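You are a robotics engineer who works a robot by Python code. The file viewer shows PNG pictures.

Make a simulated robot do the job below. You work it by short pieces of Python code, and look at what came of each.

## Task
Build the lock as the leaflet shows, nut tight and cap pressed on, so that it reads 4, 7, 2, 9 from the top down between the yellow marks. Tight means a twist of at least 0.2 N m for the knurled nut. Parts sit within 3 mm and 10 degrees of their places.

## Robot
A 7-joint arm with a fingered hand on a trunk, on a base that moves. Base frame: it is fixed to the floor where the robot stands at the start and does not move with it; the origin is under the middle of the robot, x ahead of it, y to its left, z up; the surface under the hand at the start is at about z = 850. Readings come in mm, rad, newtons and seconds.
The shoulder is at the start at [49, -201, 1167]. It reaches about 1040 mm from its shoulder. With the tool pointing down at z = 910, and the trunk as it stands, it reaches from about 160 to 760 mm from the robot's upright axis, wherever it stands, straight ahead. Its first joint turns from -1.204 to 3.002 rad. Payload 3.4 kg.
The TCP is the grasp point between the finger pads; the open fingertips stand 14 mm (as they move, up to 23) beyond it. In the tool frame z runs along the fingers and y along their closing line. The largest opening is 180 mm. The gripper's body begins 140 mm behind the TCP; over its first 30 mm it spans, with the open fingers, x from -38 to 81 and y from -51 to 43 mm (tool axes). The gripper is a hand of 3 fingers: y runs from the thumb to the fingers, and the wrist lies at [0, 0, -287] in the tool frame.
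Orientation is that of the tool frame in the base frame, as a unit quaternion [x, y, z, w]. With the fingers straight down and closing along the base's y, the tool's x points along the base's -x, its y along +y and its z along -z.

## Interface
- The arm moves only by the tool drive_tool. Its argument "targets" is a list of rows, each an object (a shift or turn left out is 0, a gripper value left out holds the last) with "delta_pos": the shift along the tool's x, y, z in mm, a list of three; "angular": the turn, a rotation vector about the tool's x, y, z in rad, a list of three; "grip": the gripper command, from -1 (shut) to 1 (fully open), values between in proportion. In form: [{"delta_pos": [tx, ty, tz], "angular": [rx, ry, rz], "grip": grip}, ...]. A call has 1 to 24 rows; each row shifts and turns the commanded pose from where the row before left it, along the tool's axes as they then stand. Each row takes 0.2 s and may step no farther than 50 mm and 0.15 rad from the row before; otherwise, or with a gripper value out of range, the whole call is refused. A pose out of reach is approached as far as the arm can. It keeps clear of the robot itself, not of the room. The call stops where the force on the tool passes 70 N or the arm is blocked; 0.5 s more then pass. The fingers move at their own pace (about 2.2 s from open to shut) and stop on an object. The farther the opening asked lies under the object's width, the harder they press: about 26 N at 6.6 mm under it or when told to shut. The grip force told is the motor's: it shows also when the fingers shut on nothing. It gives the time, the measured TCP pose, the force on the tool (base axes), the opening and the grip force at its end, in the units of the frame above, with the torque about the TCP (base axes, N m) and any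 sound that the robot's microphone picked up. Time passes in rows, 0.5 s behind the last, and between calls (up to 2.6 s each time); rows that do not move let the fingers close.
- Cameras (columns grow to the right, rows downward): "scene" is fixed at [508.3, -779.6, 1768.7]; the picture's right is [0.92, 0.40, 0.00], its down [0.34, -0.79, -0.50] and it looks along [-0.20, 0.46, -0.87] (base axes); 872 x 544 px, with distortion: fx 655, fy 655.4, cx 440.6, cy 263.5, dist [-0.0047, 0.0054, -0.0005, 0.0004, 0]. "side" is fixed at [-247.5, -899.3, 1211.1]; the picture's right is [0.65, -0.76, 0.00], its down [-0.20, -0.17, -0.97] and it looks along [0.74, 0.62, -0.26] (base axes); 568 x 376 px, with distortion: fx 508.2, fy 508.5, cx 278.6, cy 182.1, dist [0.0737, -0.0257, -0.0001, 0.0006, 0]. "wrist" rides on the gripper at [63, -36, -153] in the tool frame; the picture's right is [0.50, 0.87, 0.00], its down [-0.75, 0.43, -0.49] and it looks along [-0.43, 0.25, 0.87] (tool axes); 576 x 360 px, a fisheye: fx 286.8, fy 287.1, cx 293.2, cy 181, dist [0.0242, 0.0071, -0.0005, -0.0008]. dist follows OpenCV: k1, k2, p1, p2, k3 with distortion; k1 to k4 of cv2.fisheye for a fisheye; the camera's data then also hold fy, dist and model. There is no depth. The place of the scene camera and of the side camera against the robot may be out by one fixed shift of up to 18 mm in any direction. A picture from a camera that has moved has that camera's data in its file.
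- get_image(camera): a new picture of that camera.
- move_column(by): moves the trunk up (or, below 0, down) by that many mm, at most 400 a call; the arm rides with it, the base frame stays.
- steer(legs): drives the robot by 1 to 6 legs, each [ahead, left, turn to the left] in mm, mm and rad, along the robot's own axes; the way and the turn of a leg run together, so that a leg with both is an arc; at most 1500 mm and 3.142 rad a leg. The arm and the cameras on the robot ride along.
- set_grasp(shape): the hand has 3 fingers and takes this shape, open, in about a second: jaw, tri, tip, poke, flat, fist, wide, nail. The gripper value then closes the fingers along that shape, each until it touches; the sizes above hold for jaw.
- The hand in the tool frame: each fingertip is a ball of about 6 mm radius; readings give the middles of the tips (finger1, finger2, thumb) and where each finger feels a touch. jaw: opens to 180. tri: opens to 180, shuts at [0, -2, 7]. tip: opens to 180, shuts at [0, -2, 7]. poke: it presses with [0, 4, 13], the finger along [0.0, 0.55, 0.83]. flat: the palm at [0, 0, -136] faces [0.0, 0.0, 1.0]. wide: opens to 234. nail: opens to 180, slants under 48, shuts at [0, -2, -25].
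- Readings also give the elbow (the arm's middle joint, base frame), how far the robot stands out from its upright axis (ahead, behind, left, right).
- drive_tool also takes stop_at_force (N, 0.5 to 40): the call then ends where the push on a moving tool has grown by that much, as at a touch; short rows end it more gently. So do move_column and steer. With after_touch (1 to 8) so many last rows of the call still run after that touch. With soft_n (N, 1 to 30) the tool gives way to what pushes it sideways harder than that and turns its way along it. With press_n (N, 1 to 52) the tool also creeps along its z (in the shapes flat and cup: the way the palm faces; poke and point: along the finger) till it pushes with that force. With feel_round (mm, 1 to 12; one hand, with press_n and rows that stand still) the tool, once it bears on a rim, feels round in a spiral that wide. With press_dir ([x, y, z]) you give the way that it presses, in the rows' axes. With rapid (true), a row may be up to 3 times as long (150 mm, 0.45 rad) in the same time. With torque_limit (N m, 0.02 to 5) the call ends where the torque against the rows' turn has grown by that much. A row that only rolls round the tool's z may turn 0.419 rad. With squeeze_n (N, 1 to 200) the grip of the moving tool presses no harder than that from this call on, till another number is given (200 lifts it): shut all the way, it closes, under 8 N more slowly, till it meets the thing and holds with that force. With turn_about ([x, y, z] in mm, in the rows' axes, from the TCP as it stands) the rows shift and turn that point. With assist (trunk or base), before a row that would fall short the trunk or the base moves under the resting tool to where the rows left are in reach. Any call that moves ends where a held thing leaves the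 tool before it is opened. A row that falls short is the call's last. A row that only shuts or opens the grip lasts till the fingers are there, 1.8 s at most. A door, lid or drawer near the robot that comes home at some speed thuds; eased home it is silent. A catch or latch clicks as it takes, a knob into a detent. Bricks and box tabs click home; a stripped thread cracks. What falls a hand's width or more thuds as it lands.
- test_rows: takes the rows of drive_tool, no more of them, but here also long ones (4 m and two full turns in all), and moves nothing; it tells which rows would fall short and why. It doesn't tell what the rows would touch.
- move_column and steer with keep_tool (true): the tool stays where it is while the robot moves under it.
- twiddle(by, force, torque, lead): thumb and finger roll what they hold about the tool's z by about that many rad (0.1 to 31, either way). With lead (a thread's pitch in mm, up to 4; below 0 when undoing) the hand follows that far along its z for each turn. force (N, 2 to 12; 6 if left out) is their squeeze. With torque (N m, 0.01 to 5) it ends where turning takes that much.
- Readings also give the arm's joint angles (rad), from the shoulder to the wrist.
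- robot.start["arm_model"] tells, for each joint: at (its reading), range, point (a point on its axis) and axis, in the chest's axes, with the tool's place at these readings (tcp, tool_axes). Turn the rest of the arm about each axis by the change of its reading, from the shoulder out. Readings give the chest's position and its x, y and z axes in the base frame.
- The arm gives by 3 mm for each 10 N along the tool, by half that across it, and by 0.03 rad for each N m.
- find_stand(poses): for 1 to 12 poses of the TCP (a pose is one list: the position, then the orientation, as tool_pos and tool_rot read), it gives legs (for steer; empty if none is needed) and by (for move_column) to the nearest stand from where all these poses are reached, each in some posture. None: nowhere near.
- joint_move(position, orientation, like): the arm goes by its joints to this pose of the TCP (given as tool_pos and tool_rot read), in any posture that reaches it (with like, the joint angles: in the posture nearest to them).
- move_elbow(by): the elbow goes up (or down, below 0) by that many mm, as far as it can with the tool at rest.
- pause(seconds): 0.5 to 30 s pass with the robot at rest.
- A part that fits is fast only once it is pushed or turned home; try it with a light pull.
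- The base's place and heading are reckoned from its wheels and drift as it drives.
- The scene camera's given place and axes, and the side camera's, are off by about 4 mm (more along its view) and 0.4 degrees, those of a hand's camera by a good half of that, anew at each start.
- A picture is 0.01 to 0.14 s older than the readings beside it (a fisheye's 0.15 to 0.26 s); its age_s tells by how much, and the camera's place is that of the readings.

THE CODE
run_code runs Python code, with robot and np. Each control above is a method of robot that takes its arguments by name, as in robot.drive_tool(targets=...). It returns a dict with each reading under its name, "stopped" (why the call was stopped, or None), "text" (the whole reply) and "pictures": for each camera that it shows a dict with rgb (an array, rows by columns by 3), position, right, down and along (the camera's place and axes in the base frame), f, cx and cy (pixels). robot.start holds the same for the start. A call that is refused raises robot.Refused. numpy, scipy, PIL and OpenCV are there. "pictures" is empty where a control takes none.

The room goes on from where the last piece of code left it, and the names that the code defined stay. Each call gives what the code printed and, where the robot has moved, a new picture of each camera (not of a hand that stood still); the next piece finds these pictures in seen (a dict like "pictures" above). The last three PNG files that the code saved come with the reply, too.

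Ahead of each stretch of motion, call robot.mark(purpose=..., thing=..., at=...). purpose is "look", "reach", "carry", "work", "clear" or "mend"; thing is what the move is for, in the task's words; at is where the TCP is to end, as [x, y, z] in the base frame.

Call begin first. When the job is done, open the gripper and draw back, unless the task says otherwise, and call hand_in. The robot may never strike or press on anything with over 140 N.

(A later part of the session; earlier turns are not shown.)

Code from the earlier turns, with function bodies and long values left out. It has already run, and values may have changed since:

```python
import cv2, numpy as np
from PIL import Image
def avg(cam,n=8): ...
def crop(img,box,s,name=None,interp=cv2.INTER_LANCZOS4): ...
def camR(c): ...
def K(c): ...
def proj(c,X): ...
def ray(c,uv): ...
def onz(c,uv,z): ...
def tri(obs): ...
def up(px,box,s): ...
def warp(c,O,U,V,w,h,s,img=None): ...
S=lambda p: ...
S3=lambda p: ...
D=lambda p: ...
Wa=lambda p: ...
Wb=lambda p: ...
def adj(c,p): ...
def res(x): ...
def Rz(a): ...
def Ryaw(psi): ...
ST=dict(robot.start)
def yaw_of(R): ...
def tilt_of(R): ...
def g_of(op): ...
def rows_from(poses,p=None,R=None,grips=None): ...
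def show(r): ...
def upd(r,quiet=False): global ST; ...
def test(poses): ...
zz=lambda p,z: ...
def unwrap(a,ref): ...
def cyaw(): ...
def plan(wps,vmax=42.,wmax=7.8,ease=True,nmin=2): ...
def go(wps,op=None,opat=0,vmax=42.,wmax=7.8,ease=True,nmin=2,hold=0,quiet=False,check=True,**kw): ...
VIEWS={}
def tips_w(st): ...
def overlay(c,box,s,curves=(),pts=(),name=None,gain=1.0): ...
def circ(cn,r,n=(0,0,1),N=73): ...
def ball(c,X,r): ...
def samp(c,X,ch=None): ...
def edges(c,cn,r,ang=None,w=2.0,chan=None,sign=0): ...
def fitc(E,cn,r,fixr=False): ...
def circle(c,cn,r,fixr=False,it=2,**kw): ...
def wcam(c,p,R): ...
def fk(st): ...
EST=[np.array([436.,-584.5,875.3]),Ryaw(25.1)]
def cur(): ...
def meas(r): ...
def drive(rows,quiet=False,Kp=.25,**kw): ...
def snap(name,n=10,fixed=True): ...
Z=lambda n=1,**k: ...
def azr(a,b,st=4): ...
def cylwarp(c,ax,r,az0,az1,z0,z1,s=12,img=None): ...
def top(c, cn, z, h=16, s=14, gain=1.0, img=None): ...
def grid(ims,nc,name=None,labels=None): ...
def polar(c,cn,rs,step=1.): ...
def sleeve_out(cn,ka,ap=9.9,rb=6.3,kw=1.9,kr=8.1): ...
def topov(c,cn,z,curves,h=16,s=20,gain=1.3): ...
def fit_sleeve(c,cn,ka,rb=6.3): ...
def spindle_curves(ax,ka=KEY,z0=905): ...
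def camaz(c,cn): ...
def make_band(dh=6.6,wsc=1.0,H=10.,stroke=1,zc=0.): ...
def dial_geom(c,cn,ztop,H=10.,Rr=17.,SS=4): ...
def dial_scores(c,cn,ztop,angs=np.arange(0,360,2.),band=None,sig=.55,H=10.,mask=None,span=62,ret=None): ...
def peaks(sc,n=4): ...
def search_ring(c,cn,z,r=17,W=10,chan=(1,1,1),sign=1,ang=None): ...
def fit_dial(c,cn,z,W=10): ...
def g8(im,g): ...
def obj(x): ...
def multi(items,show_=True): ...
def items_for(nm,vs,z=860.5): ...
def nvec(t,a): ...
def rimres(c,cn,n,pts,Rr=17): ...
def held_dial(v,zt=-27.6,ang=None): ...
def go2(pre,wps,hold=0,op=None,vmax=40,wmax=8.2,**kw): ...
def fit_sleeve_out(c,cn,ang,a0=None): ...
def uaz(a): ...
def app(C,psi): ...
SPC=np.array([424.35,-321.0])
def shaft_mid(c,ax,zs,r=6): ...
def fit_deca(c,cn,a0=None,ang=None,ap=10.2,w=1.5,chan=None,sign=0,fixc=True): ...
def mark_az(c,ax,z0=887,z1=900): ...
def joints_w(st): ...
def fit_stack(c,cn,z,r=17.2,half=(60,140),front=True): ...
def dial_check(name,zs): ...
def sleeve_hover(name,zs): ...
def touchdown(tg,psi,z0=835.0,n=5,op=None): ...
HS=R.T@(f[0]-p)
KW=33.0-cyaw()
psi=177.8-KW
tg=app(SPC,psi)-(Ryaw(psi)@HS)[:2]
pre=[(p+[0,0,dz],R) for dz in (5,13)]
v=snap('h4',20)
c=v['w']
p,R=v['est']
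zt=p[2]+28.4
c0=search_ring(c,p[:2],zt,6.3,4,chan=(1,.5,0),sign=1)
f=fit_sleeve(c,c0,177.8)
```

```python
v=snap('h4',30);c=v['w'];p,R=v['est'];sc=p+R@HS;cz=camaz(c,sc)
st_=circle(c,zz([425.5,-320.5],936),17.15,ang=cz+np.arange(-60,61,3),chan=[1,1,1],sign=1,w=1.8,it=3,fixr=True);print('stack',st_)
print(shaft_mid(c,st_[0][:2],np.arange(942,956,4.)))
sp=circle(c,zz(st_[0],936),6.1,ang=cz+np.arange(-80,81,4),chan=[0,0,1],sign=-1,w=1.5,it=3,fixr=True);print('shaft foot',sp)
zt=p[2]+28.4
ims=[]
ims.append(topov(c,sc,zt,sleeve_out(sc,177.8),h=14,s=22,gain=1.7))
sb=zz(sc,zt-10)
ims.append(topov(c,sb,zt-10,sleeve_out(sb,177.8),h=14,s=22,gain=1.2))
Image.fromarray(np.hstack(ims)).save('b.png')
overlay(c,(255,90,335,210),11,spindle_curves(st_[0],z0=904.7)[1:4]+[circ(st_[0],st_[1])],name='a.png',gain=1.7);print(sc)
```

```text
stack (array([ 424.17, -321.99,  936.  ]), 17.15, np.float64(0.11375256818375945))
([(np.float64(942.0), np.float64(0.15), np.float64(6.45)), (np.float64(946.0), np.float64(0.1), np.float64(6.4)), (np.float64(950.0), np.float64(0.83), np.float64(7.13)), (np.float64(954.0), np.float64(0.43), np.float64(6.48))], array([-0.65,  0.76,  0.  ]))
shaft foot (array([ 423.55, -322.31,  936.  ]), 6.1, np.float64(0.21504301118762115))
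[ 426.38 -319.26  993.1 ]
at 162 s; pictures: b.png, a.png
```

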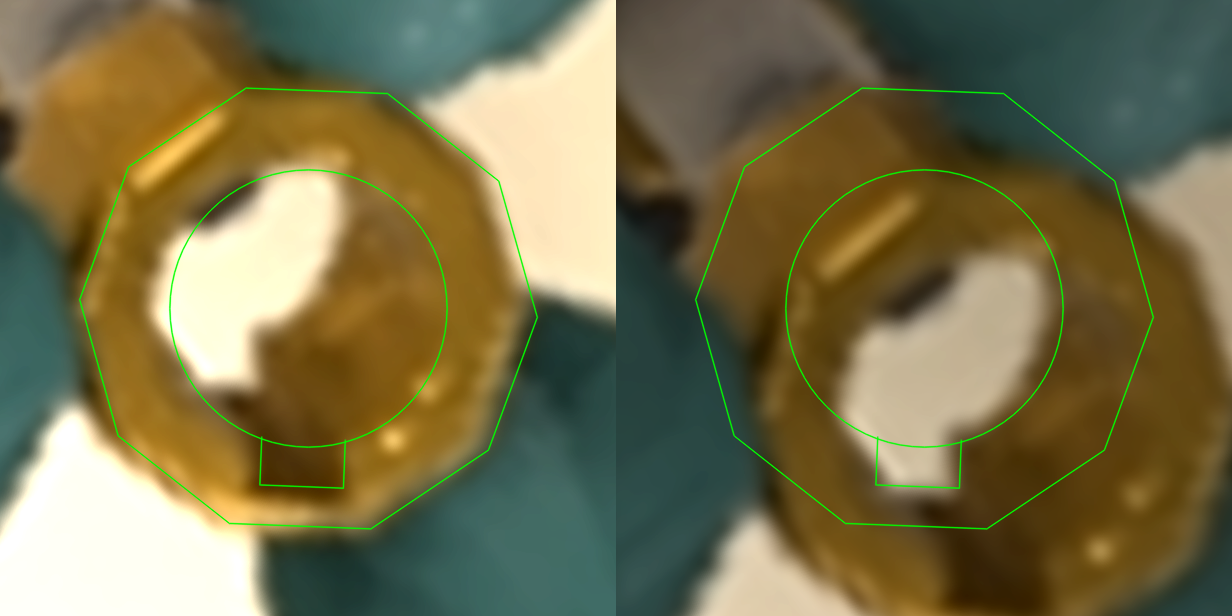

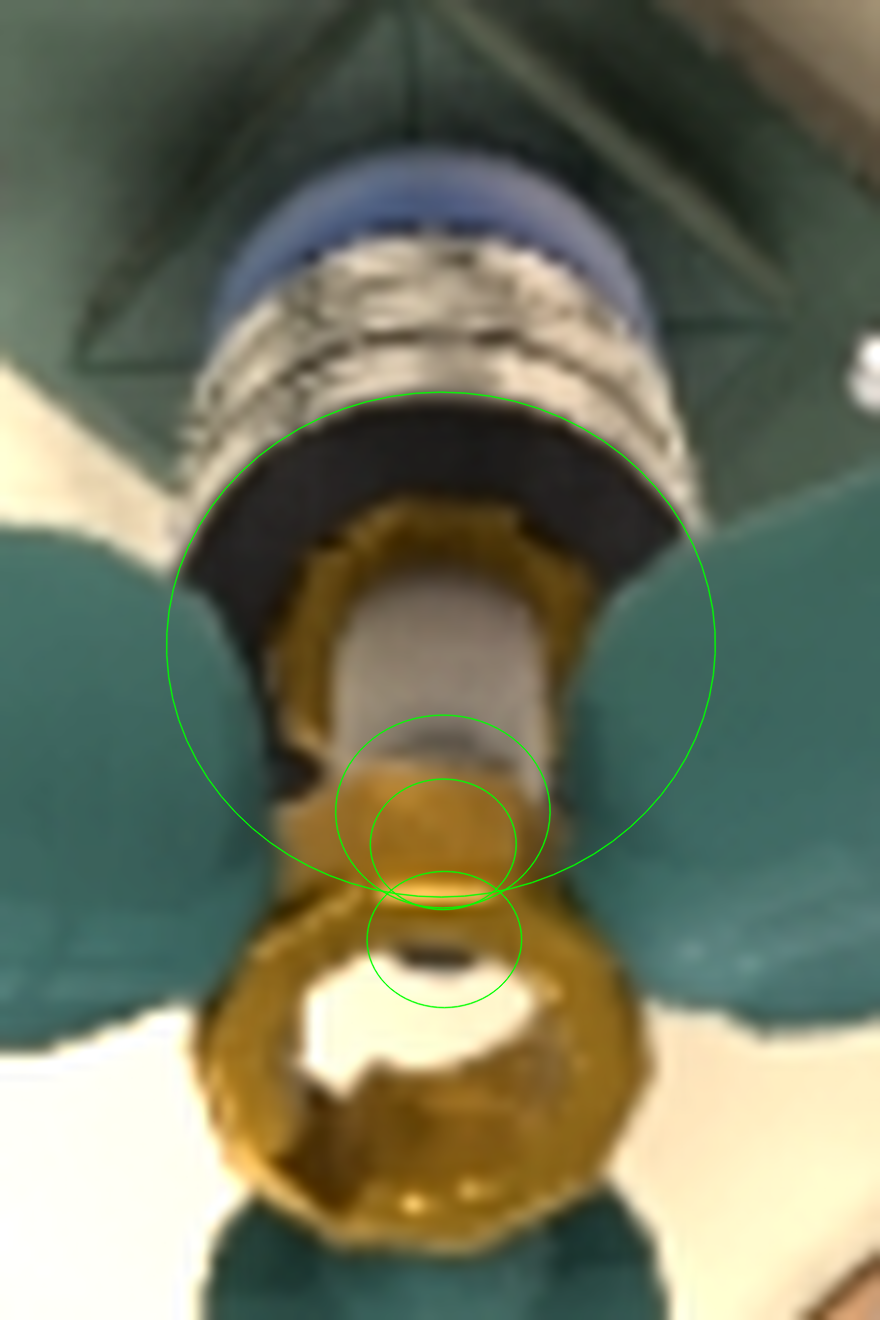

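```python
p,R=cur();tg=p[:2]+[-0.85,-1.9];Rt=Ryaw(cyaw())
robot.mark(purpose='carry',thing='fourth brass sleeve',at=[float(tg[0]),float(tg[1]),917.5])
zs=[962,958,953,949,946,943,940.5,938,935.5,933,929,925,921,918.5,916.5]
r=drive(rows_from([(zz(tg,z),Rt) for z in zs]),stop_at_force=3.2)
v=snap('h5',12)
crop(g8(v['d']['rgb'],1.3),(245,175,315,255),10,'b.png')
crop(g8(v['w']['rgb'],1.8),(245,110,345,240),7,'a.png');
```

```text
t 165.2 pos [425.2, -319.0, 920.2] yaw -170.0 tilt [-0.25  0.21] F [-0.6, -0.2, 0.1] T [0.03, -0.01, -0.04] op 14.6 gf 5.2 stop stopped in row 15: the force on the tool changed by as much as was asked; the commanded pose now lies on the row's line, as far along as the tool got
   tips [[10.6, 5.1, -26.2], [-10.7, 6.1, -26.1], [0.5, -11.7, -27.3]] q [1.48, 1.307, -1.239, 2.009, -1.55, 1.731, -1.051]
   | touch: [[8.8, 4.6, -25.3], [-9.5, 5.6, -24.8], [0.7, -9.0, -25.0]]
   | joints allow a turn about the tool's z of: [4.014, -1.92]
   | stopped in row 15: the force on the tool changed by as much as was asked; the commanded pose now lies on the row's line, as far along as the tool got
   est [ 425.2 -319.   920.2] dev [-1.19  1.17  3.7 ]
at 165 s; pictures: scene, wrist, side, b.png, a.png
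```

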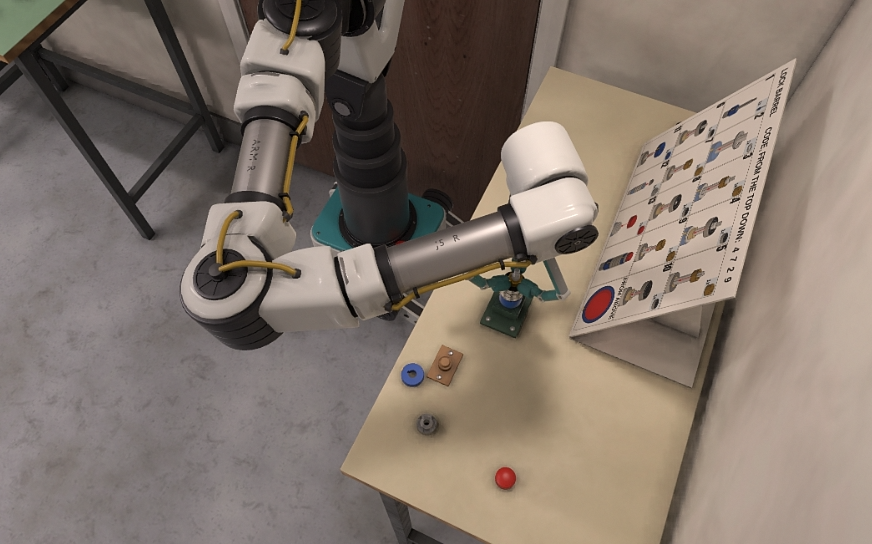

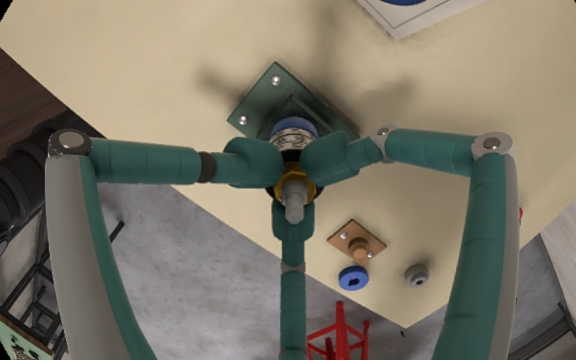

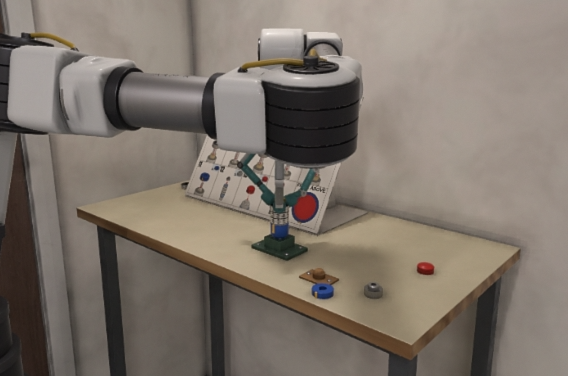

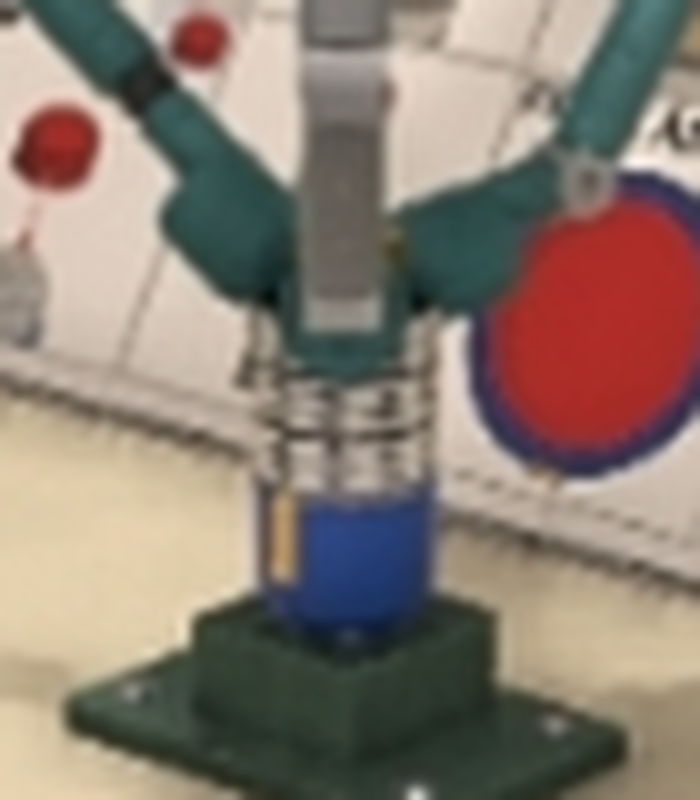

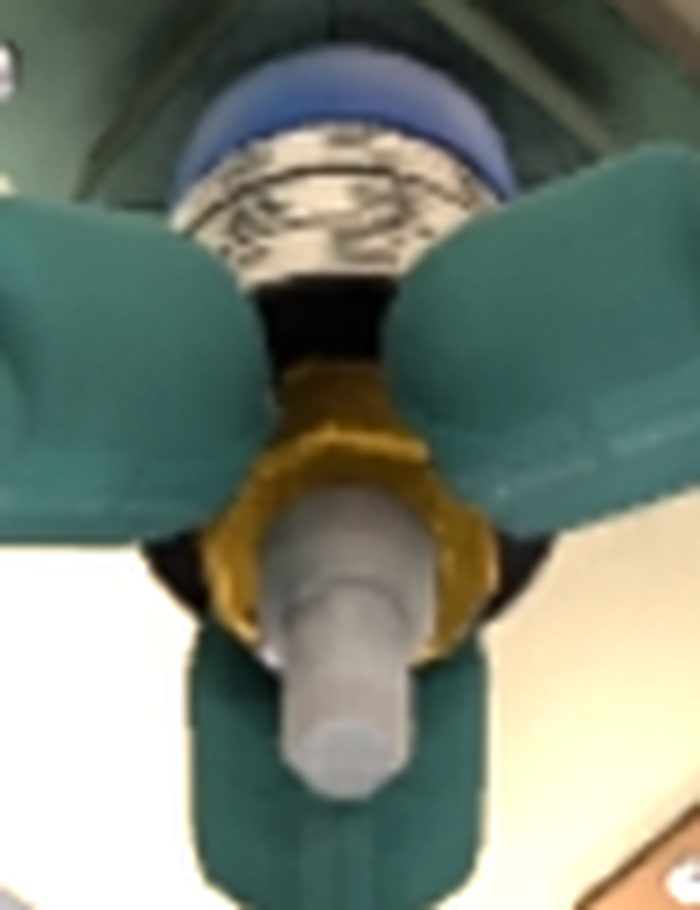

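```python
for k,vv in VIEWS.items():
    st=vv.get('st',{})
    print(k,st.get('shape'),st.get('opening'),st.get('tool_pos'),st.get('fingertips'),[x for x in vv.keys()])
```

```text
[386.9, -130.6, 1174.0] [[82.6, 47.9, 7.2], [-83.1, 48.7, 7.5], [0.0, -96.2, 6.7]] ['w', 's', 'd', 'st', 'wraw', 'est']
a1 nail 42.2 [418.5, -368.2, 1016.3] [[23.5, 14.1, -24.8], [-22.4, 14.3, -24.8], [-0.7, -27.4, -25.5]] ['w', 'st', 's', 'd', 'wraw', 'est']
a2 nail 42.6 [435.2, -584.2, 876.0] [[23.5, 14.1, -24.8], [-22.4, 14.3, -24.8], [-0.7, -27.4, -25.5]] ['w', 'st', 's', 'd', 'wraw', 'est']
a3 nail 42.6 [439.1, -586.1, 841.0] [[23.5, 14.1, -24.8], [-22.4, 14.3, -24.8], [-0.7, -27.4, -25.5]] ['w', 'wraw', 'est', 'st', 's', 'd']
a4 nail 42.6 [439.4, -585.8, 832.5] [[23.5, 14.1, -24.8], [-22.4, 14.3, -24.8], [-0.7, -27.4, -25.5]] ['w', 'wraw', 'est', 'st', 's', 'd']
a5 nail 22.8 [439.2, -585.5, 832.7] [[17.2, 8.7, -24.3], [-17.1, 8.5, -25.3], [0.7, -14.4, -26.4]] ['w', 'wraw', 'est', 'st', 's', 'd']
a6 nail 22.5 [439.2, -585.1, 870.5] [[17.2, 8.7, -24.3], [-17.1, 8.5, -25.3], [-1.1, -15.3, -26.2]] ['w', 'wraw', 'est', 'st', 's', 'd']
a7 nail 22.4 [423.2, -325.4, 976.4] [[17.2, 8.7, -24.3], [-17.1, 8.5, -25.3], [-1.1, -15.3, -26.2]] ['w', 'wraw', 'est', 'st', 's', 'd']
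a8 nail 22.9 [422.8, -320.6, 947.4] [[16.8, 10.2, -24.9], [-17.1, 8.5, -25.3], [-0.2, -14.2, -26.1]] ['w', 'wraw', 'est', 'st', 's', 'd']
a9 nail 22.4 [421.8, -323.6, 885.6] [[17.1, 9.4, -25.1], [-17.1, 8.5, -25.3], [0.4, -15.1, -25.5]] ['w', 'wraw', 'est', 'st', 's', 'd']
b0 nail 39.4 [429.8, -370.0, 1004.6] [[23.1, 13.1, -24.2], [-22.4, 13.1, -23.6], [0.4, -25.7, -24.6]] ['w', 'wraw', 'est', 'st', 's', 'd']
b1 tip 35.1 [459.7, -504.4, 894.7] [[21.0, 12.1, 7.6], [-21.1, 11.9, 8.5], [-0.3, -23.6, 7.0]] ['w', 'wraw', 'est', 'st', 's', 'd']
b2 tip 16.4 [461.8, -507.1, 864.7] [[12.1, 7.2, 7.0], [-11.6, 7.1, 7.2], [-0.5, -13.1, 6.9]] ['w', 'wraw', 'est', 'st', 's', 'd']
b3 tip 17.7 [422.2, -321.7, 999.0] [[12.1, 7.2, 7.0], [-11.6, 7.1, 7.2], [0.3, -14.0, 6.8]] ['w', 'wraw', 'est', 'st', 's', 'd']
b4 tip 17.9 [423.0, -322.2, 960.2] [[12.9, 7.0, 6.9], [-11.6, 7.1, 7.2], [0.3, -14.0, 6.8]] ['w', 'wraw', 'est', 'st', 's', 'd']
b5 tip 16.9 [423.0, -321.2, 920.0] [[12.3, 5.8, 7.0], [-13.7, 6.3, 6.9], [0.1, -13.5, 7.3]] ['w', 'wraw', 'est', 'st', 's', 'd']
c0 tip 51.2 [419.2, -311.8, 1000.2] [[27.2, 15.7, 7.4], [-27.1, 15.7, 7.0], [0.3, -32.1, 6.8]] ['w', 'wraw', 'est', 'st', 's', 'd']
c1 tip 51.1 [379.9, -186.4, 893.3] [[27.2, 15.7, 7.4], [-27.1, 15.7, 7.0], [0.3, -32.1, 6.8]] ['w', 'wraw', 'est', 'st', 's', 'd']
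c2 tip 10.4 [379.2, -191.7, 865.2] [[8.8, 5.8, 5.7], [-7.8, 4.4, 7.2], [-0.1, -8.4, 5.7]] ['w', 'wraw', 'est', 'st', 's', 'd']
c3 tip 15.4 [379.1, -192.0, 864.7] [[10.9, 4.7, 5.7], [-9.6, 7.3, 5.6], [-0.5, -12.9, 7.4]] ['w', 'wraw', 'est', 'st', 's', 'd']
c4 tip 69.0 [377.6, -191.1, 865.5] [[35.9, 21.2, 7.0], [-35.4, 20.2, 8.1], [-0.5, -41.1, 8.0]] ['w', 'wraw', 'est', 'st', 's', 'd']
c5 tip 69.0 [336.8, -205.1, 888.5] [[35.9, 21.2, 7.0], [-35.4, 20.2, 8.1], [-0.5, -41.1, 8.0]] ['w', 'wraw', 'est', 'st', 's', 'd']
c6 nail 52.8 [360.4, -184.3, 871.7] [[24.4, 13.6, -19.2], [-24.1, 14.5, -19.2], [0.5, -28.8, -18.7]] ['w', 'wraw', 'est', 'st', 's', 'd']
c7 nail 45.5 [361.5, -184.9, 831.0] [[25.2, 14.3, -24.9], [-25.4, 14.5, -24.4], [-0.1, -28.8, -24.1]] ['w', 'wraw', 'est', 'st', 's', 'd']
c8 nail 31.2 [361.4, -184.9, 830.5] [[18.3, 10.2, -25.3], [-18.3, 10.9, -24.3], [0.4, -21.3, -26.8]] ['w', 'wraw', 'est', 'st', 's', 'd']
c9 nail 31.0 [422.4, -320.0, 971.2] [[18.3, 10.2, -25.3], [-18.3, 10.9, -24.3], [0.4, -21.3, -26.8]] ['w', 'wraw', 'est', 'st', 's', 'd']
c10 nail 31.0 [426.5, -322.3, 901.5] [[18.3, 10.2, -25.3], [-18.3, 10.9, -24.3], [0.4, -21.3, -26.8]] ['w', 'wraw', 'est', 'st', 's', 'd']
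c11 nail 30.9 [424.8, -322.6, 896.2] [[18.3, 10.2, -25.3], [-18.6, 9.6, -24.5], [-0.2, -21.9, -23.9]] ['w', 'wraw', 'est', 'st', 's', 'd']
c12 nail 28.9 [425.2, -322.0, 886.4] [[17.1, 9.0, -25.9], [-16.8, 10.5, -25.0], [-0.3, -19.9, -26.5]] ['w', 'wraw', 'est', 'st', 's', 'd']
d0 nail 44.7 [425.6, -321.3, 966.1] [[25.3, 14.6, -23.4], [-25.2, 14.0, -25.2], [0.0, -28.3, -24.4]] ['w', 'wraw', 'est', 'st', 's', 'd']
d1 nail 34.1 [603.1, -473.5, 865.9] [[20.4, 10.8, -25.3], [-19.4, 10.9, -24.7], [0.6, -22.9, -25.5]] ['w', 'wraw', 'est', 'st', 's', 'd']
d2 nail 34.2 [605.3, -471.0, 831.7] [[20.4, 10.8, -25.3], [-19.4, 10.9, -24.7], [0.6, -22.9, -25.5]] ['w', 'wraw', 'est', 'st', 's', 'd']
d3 nail 18.2 [605.4, -471.1, 831.2] [[12.5, 6.7, -25.1], [-12.8, 7.2, -25.5], [0.1, -14.6, -25.6]] ['w', 'wraw', 'est', 'st', 's', 'd']
d4 nail 17.6 [428.1, -319.7, 963.7] [[12.5, 6.7, -25.1], [-12.8, 7.2, -25.5], [-0.2, -14.8, -26.0]] ['w', 'wraw', 'est', 'st', 's', 'd']
d5 nail 17.7 [427.6, -322.2, 929.9] [[12.5, 6.7, -25.1], [-12.8, 7.2, -25.5], [-0.2, -14.8, -26.0]] ['w', 'wraw', 'est', 'st', 's', 'd']
d6 nail 17.5 [427.2, -322.2, 897.4] [[10.9, 7.0, -25.5], [-11.1, 6.8, -26.0], [-0.1, -13.1, -27.0]] ['w', 'wraw', 'est', 'st', 's', 'd']
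e1 nail 44.6 [414.1, -116.0, 867.3] [[24.7, 14.4, -23.8], [-24.7, 13.6, -24.8], [0.7, -29.7, -25.0]] ['w', 'wraw', 'est', 'st', 's', 'd']
e2 nail 45.4 [414.3, -114.2, 832.3] [[24.7, 14.4, -23.8], [-24.7, 13.6, -24.8], [0.7, -29.7, -25.0]] ['w', 'wraw', 'est', 'st', 's', 'd']
e3 nail 30.6 [414.3, -114.5, 831.9] [[18.1, 9.1, -24.8], [-19.0, 11.3, -25.0], [0.5, -20.4, -25.7]] ['w', 'wraw', 'est', 'st', 's', 'd']
e4 nail 30.6 [421.5, -323.0, 964.8] [[18.1, 9.1, -24.8], [-19.0, 11.3, -25.0], [0.5, -20.4, -25.7]] ['w', 'wraw', 'est', 'st', 's', 'd']
e5 nail 30.6 [423.0, -320.7, 910.1] [[18.1, 9.1, -24.8], [-19.0, 11.3, -25.0], [0.5, -20.4, -25.7]] ['w', 'wraw', 'est', 'st', 's', 'd']
e6 nail 27.1 [423.7, -320.3, 897.5] [[15.5, 8.8, -25.8], [-15.9, 10.2, -26.3], [-1.0, -19.9, -25.9]] ['w', 'wraw', 'est', 'st', 's', 'd']
f1 nail 35.5 [446.8, -27.8, 865.7] [[20.7, 12.6, -24.9], [-21.5, 12.0, -25.2], [-0.4, -24.5, -24.8]] ['w', 'wraw', 'est', 'st', 's', 'd']
f2 nail 35.6 [448.9, -26.8, 831.8] [[20.7, 12.6, -24.9], [-21.5, 12.0, -25.2], [-0.4, -24.5, -24.8]] ['w', 'wraw', 'est', 'st']
f3 nail 17.7 [449.2, -26.8, 830.4] [[12.2, 7.6, -25.1], [-13.4, 6.9, -25.0], [0.3, -13.8, -26.1]] ['w', 'wraw', 'est', 'st', 's', 'd']
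f4 nail 18.3 [427.3, -318.2, 965.0] [[12.9, 7.0, -25.0], [-13.4, 6.9, -25.0], [0.5, -14.2, -26.0]] ['w', 'wraw', 'est', 'st', 's', 'd']
f5 nail 14.2 [425.4, -319.1, 907.5] [[9.6, 5.3, -25.8], [-10.6, 5.7, -26.5], [0.1, -11.1, -27.1]] ['w', 'wraw', 'est', 'st', 's', 'd']
g0 nail 14.2 [425.4, -319.1, 907.5] [[9.6, 5.3, -25.8], [-10.6, 5.7, -26.5], [0.1, -11.1, -27.1]] ['w', 'wraw', 'est', 'st', 's', 'd']
g1 nail 30.3 [453.9, 57.5, 868.7] [[18.9, 10.7, -23.7], [-18.4, 11.0, -24.7], [-0.1, -22.0, -25.2]] ['w', 'wraw', 'est', 'st', 's', 'd']
g2 nail 44.6 [456.2, 60.7, 831.3] [[25.3, 14.4, -24.6], [-25.9, 15.5, -25.1], [-0.2, -27.6, -25.1]] ['w', 'wraw', 'est', 'st', 's', 'd']
g3 nail 31.2 [455.3, 59.9, 831.6] [[18.8, 10.7, -25.1], [-18.7, 9.4, -26.3], [-0.5, -19.7, -25.8]] ['w', 'wraw', 'est', 'st', 's', 'd']
g4 nail 31.2 [423.3, -322.9, 963.2] [[18.8, 10.7, -25.1], [-18.7, 9.4, -26.3], [-0.5, -19.7, -25.8]] ['w', 'wraw', 'est', 'st', 's', 'd']
g5 nail 31.2 [424.7, -323.6, 918.7] [[18.8, 10.7, -25.1], [-18.7, 9.4, -26.3], [-0.5, -19.7, -25.8]] ['w', 'wraw', 'est', 'st', 's', 'd']
g6 nail 31.0 [425.5, -322.0, 908.1] [[18.8, 10.7, -25.1], [-18.7, 9.4, -26.3], [-0.5, -19.7, -25.8]] ['w', 'wraw', 'est', 'st', 's', 'd']
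h1 nail 34.9 [361.8, 16.2, 866.4] [[21.0, 11.7, -25.1], [-19.9, 12.5, -25.3], [0.2, -23.7, -24.4]] ['w', 'wraw', 'est', 'st', 's', 'd']
h2 nail 35.1 [364.8, 16.9, 831.2] [[21.0, 11.7, -25.1], [-19.9, 12.5, -25.3], [-0.3, -23.8, -25.3]] ['w', 'wraw', 'est', 'st', 's', 'd']
h3 nail 18.1 [365.1, 15.8, 831.5] [[12.3, 6.7, -25.2], [-13.6, 6.8, -26.0], [0.8, -14.5, -25.9]] ['w', 'wraw', 'est', 'st', 's', 'd']
h4 nail 18.7 [427.8, -317.8, 963.8] [[12.3, 6.7, -25.2], [-12.9, 8.0, -25.6], [-0.3, -15.0, -26.4]] ['w', 'wraw', 'est', 'st', 's', 'd']
h5 nail 14.6 [425.2, -319.0, 920.2] [[10.6, 5.1, -26.2], [-10.7, 6.1, -26.1], [0.5, -11.7, -27.3]] ['w', 'wraw', 'est', 'st', 's', 'd']
at 165 s; pictures: none, as the robot has not moved
```

```python
ims=[]
for nm in ('start','c4','c5'):
    vv=VIEWS[nm];p=np.array(vv['st']['tool_pos']);u=proj(vv['d'],p[None])[0].astype(int);print(nm,u)
    im=vv['d']['rgb'];pad=np.pad(im,((100,100),(100,100),(0,0)))
    ims.append(crop(g8(pad,1.3),(u[0]+100-60,u[1]+100-85,u[0]+100+60,u[1]+100+25),5))
Image.fromarray(np.hstack(ims)).save('a.png')
Image.fromarray(np.vstack([VIEWS['start']['w']['rgb'],VIEWS['c4']['w']['rgb'],VIEWS['b2']['w']['rgb']])).save('b.png')
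```

```text
start [184  64]
c4 [213 233]
c5 [201 229]
at 165 s; pictures: a.png, b.png
```

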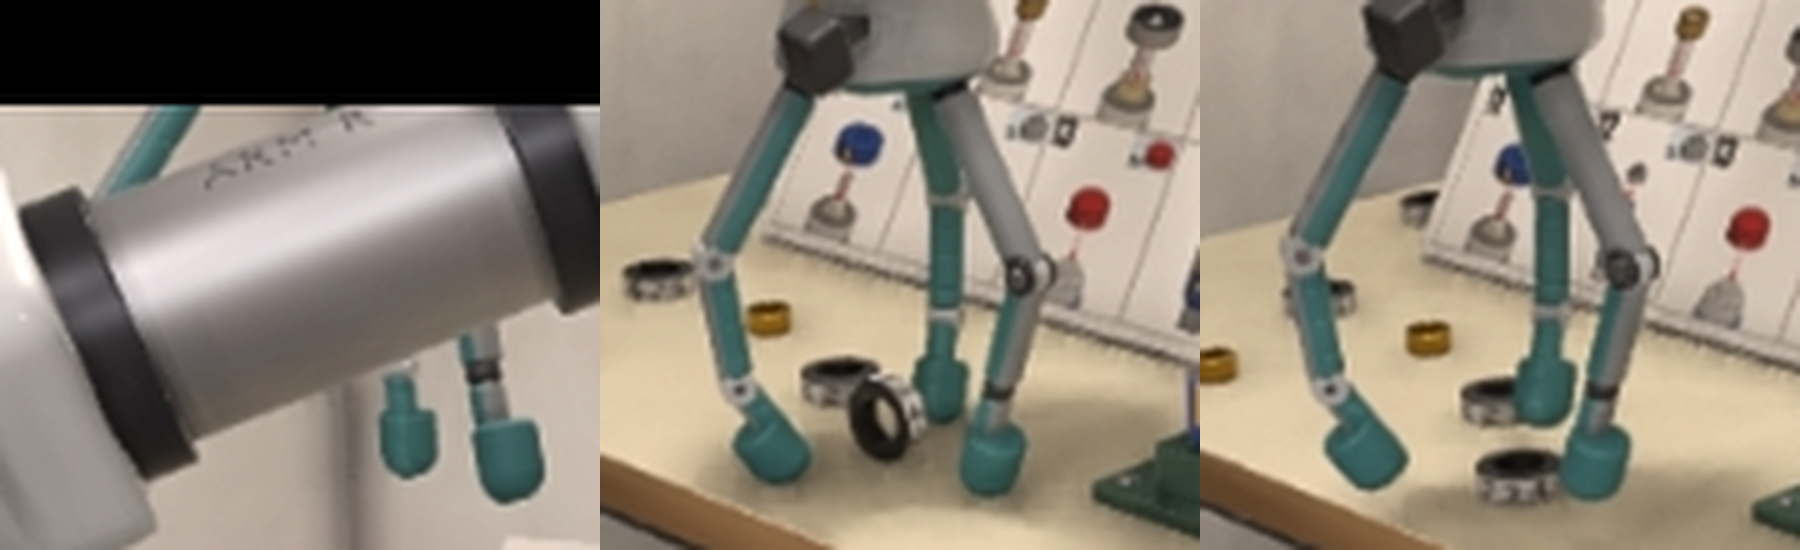

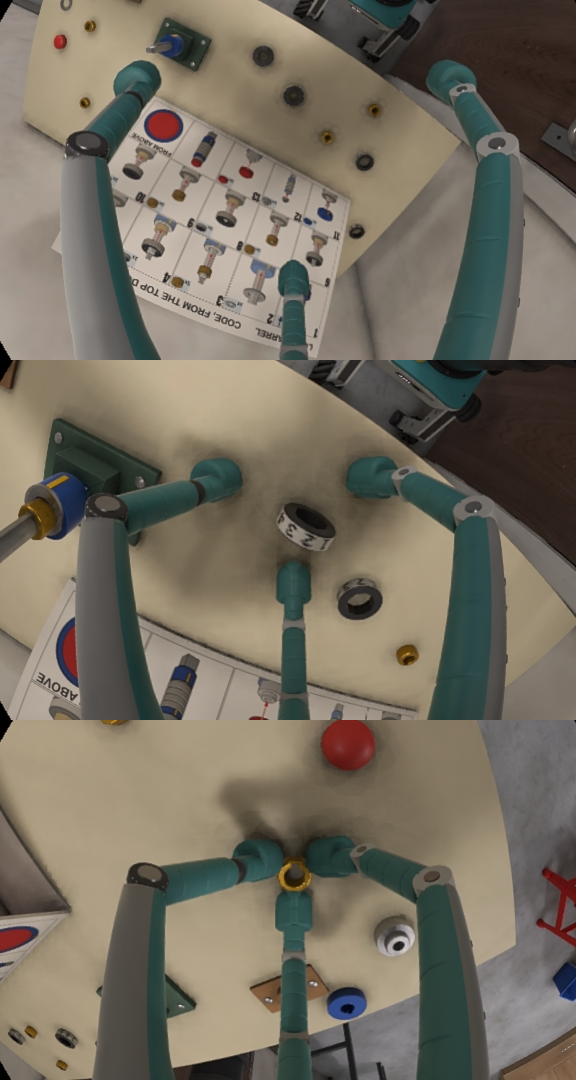

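```python
p,R=cur()
robot.mark(purpose='clear',thing='fourth brass sleeve',at=[float(p[0]),float(p[1]),972.])
drive(Z(1,grip=g_of(30)),quiet=True)
print(ST['opening'],ST['tool_pos'],ST['wrist_force'])
p,R=cur();psi=210
tg=np.array([593.5-86,143.5])
pre=[(np.r_[p[:2],z],R) for z in (p[2]+10,p[2]+30,p[2]+52)]
robot.mark(purpose='reach',thing='fourth dial',at=[float(tg[0]),float(tg[1]),889.])
sv=cur();EST[0],EST[1]=pre[-1][0].copy(),pre[-1][1].copy()
poses,ys=plan([([p[0]+3,p[1]+50,990],193),([462,60,950],207),([495,135,908],210),(zz(tg,889),psi)],40,8.2);EST[0],EST[1]=sv
poses=pre+poses+[poses[-1]]*2
gr=[g_of(160) if q[1]>-215 else None for q,_ in poses]
rows=rows_from(poses,grips=gr)
t=robot.test_rows(targets=rows)['text'];print(len(rows),t)
assert t.startswith('every row')
r=drive(rows);cyaw()
v=snap('i1',20);c=v['w']
f=fit_dial(c,[594,144],859.6,W=8);print(f)
u=proj(c,f[0][None])[0].astype(int)
p,R=cur();tip=p+R@np.array(ST['fingertips'][0]);print('tip',tip)
overlay(c,(u[0]-50,u[1]-50,u[0]+50,u[1]+50),8,[circ(f[0],f[1]),circ(tip,6),circ(zz(tip,859.6),6)],name='a.png',gain=2.2)
crop(g8(v['d']['rgb'],1.3),(245,175,315,255),10,'b.png');
```

```text
30.0 [424.8, -318.7, 920.3] [0.1, 0.2, 1.1]
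20 every row is in reach
fingertips at the last pose, as now bent (base frame): [[529.0, 143.0, 913.0], [498.0, 124.0, 913.0], [498.0, 161.0, 913.0]]
t 171.2 pos [507.5, 141.4, 889.7] yaw -149.9 tilt [ 0.06 -0.22] F [0.2, 0.3, -0.2] T [0.0, 0.0, -0.01] op 160.0 gf 0.1 stop None
   tips [[73.2, 43.2, 7.5], [-74.1, 42.9, 7.7], [0.2, -87.2, 7.2]] q [1.648, 0.094, -1.506, 1.379, -1.609, 1.63, -0.815]
   | mean force: [-0.1, -0.17, -0.09]
   | joints allow a turn about the tool's z of: [3.84, -2.094]
   est [507.5  142.97 889.17] dev [ 0.  -2.1  0.7]
(array([596.06, 146.52, 859.6 ]), np.float64(17.187663276147322), np.float64(0.1414407038615888))
tip [592.5 142.2 881.7]
at 171 s; pictures: scene, wrist, side, a.png, b.png
```

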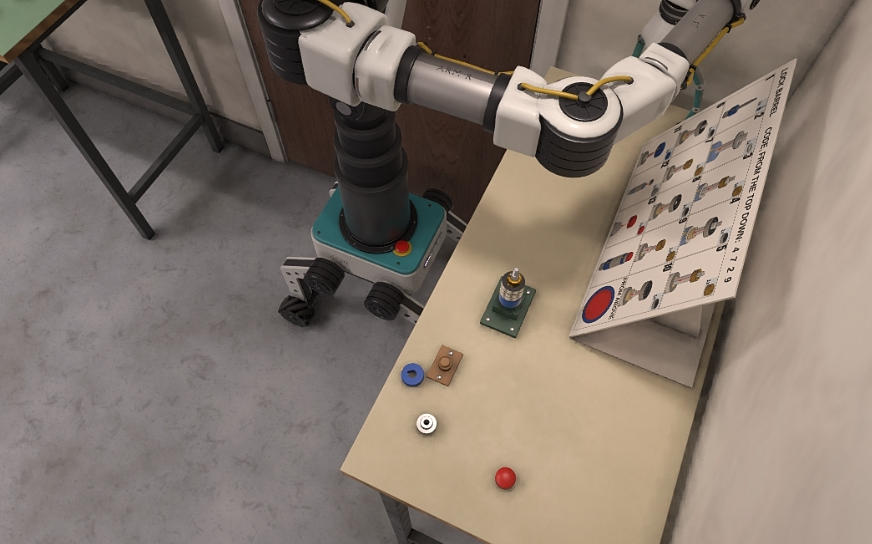

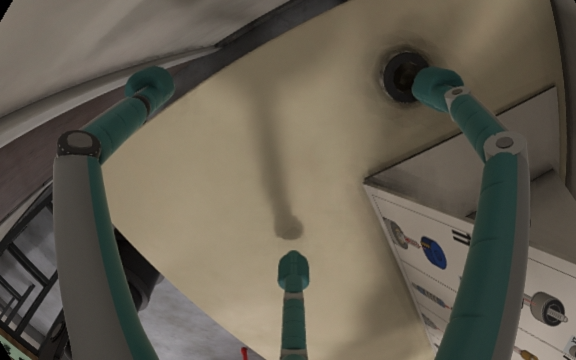

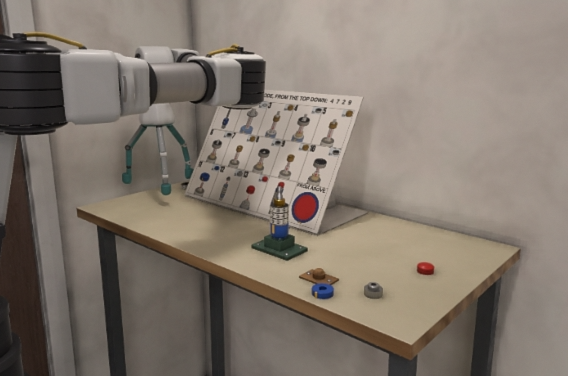

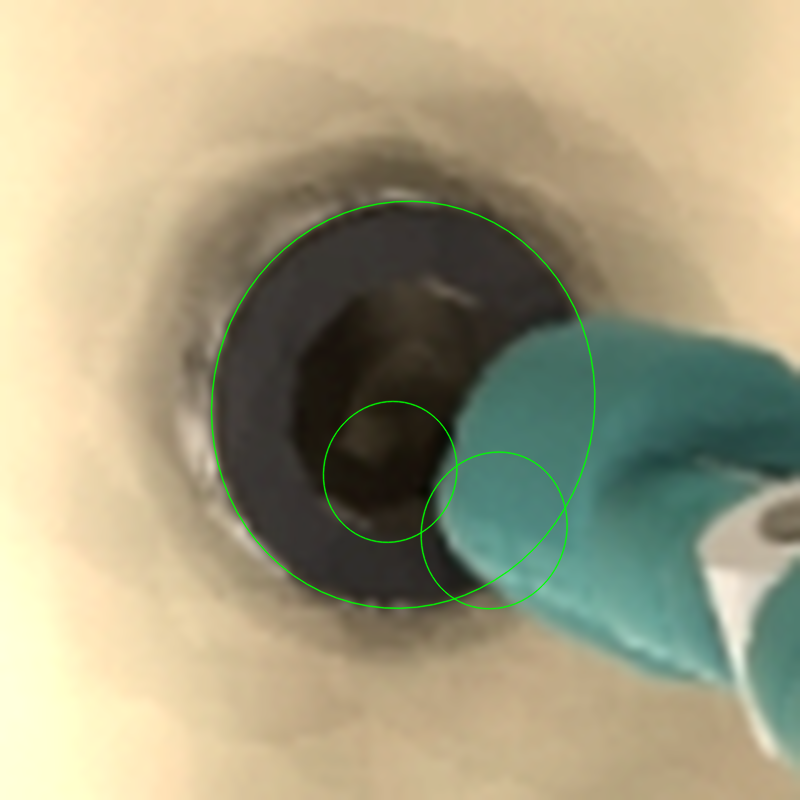

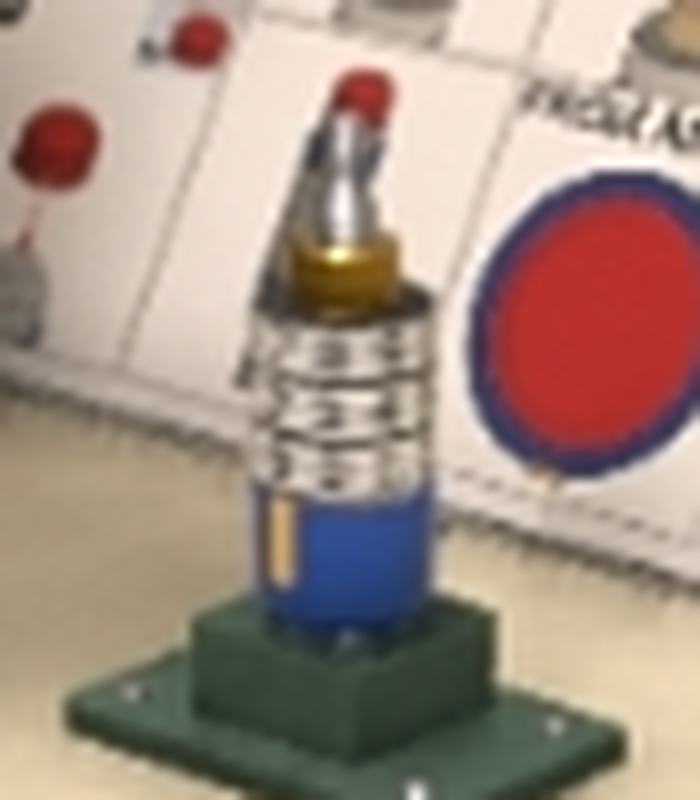

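```python
p,R=cur();tg=p[:2]+[2.2,2.6];psi=cyaw()
robot.mark(purpose='reach',thing='fourth dial',at=[float(tg[0]),float(tg[1]),868.])
go([(zz(tg,875),psi)],vmax=9,quiet=True)
r=drive(Z(6),press_n=2.5)
v=snap('i2',12);c=v['w']
u=proj(c,f[0][None])[0].astype(int)
overlay(c,(u[0]-50,u[1]-50,u[0]+50,u[1]+50),8,[circ(f[0],f[1])],name='a.png',gain=2.2)
crop(g8(v['d']['rgb'],1.3),(150,150,220,220),10,'b.png');
P_,A_=joints_w(ST);print('wrist pts',P_[5],A_[5],'forearm',A_[4])
```

```text
t 173.9 pos [509.8, 145.0, 868.1] yaw -149.9 tilt [ 0.06 -0.22] F [-0.2, 0.1, 0.0] T [0.0, -0.02, 0.04] op 160.0 gf 0.0 stop None
   tips [[73.2, 43.2, 7.5], [-74.1, 42.9, 7.7], [0.2, -87.2, 7.2]] q [1.621, 0.089, -1.525, 1.367, -1.63, 1.604, -0.822]
   | mean force: [-0.04, 0.17, 0.0]
   | joints allow a turn about the tool's z of: [3.84, -2.094]
   est [509.8 145.  868.1] dev [-0.1  -0.31 -6.73]
wrist pts [ 506.72  149.3  1156.47] [-0.96  0.29 -0.  ] forearm [0.29 0.96 0.03]
at 174 s; pictures: scene, wrist, side, a.png, b.png
```

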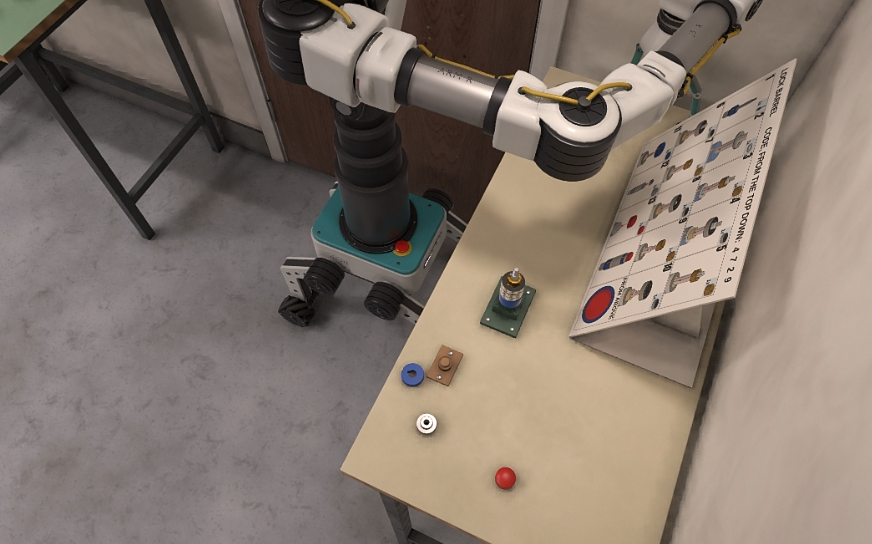

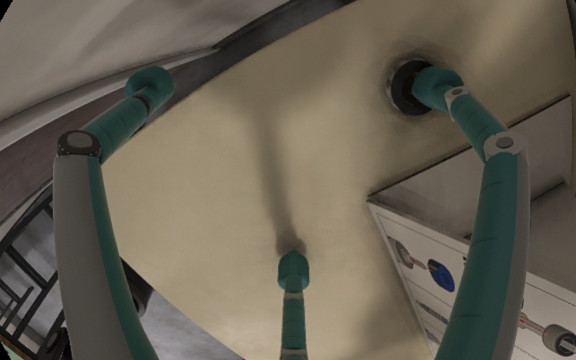

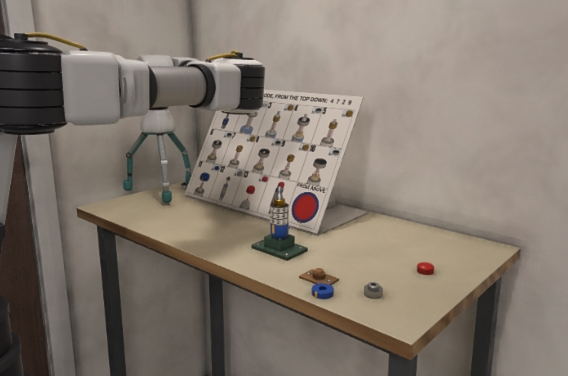

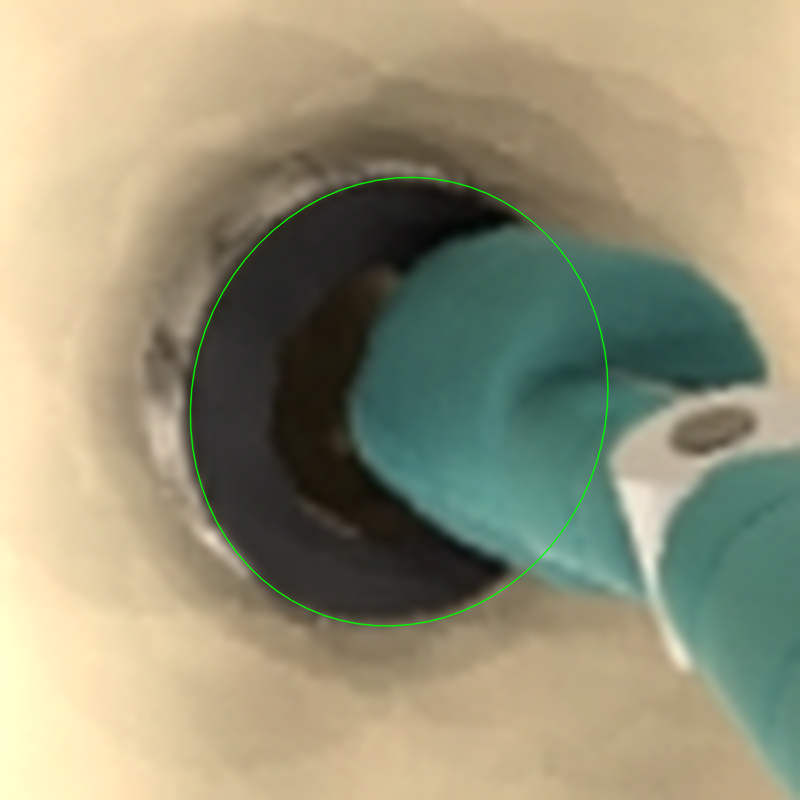

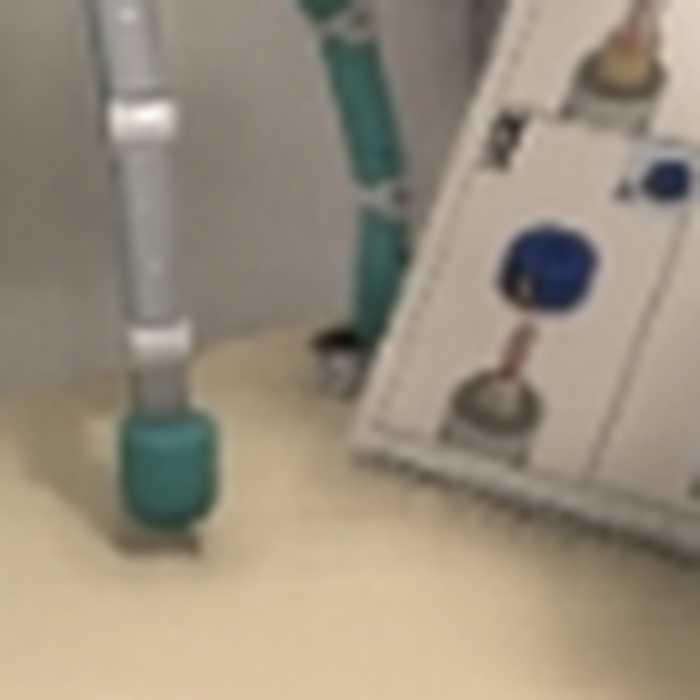

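```python
p,R=cur();psi=cyaw()
end=np.array([p[0]-79,p[1],866.7])
robot.mark(purpose='work',thing='fourth dial (slide it clear of the leaflet)',at=[float(x) for x in end])
r=go([([p[0]-4,p[1],866.8],psi),(end,psi)],vmax=11,hold=1)
v=snap('i3',16);c=v['w'];p,R=cur()
tip=p+R@np.array(ST['fingertips'][0]);print('tip',tip)
cz=0
f=circle(c,zz(tip[:2]+[5,1],859.6),17.2,ang=np.arange(-20,170,4),chan=[1,1,1],sign=1,w=3,it=4);print(f)
u=proj(c,f[0][None])[0].astype(int)
overlay(c,(u[0]-50,u[1]-50,u[0]+50,u[1]+50),8,[circ(f[0],f[1])],name='a.png',gain=2.2)
crop(g8(v['d']['rgb'],1.3),(130,160,200,230),10,'b.png');
```

```text
t 176.0 pos [432.2, 145.5, 866.8] yaw -149.9 tilt [ 0.06 -0.22] F [0.2, 0.1, -0.4] T [0.0, 0.01, -0.02] op 160.0 gf 0.1 stop None
   tips [[73.2, 43.2, 7.5], [-74.1, 42.9, 7.7], [0.2, -87.2, 7.2]] q [1.611, 0.105, -1.531, 1.602, -1.632, 1.609, -0.602]
   | joints allow a turn about the tool's z of: [3.665, -2.269]
   est [431.15 145.12 866.73] dev [1.4 0.5 0.1]
tip [516.15 144.44 859.25]
(array([523.59, 145.19, 859.6 ]), np.float64(17.340397051594852), np.float64(0.15037250182579598))
at 176 s; pictures: scene, wrist, side, a.png, b.png
```

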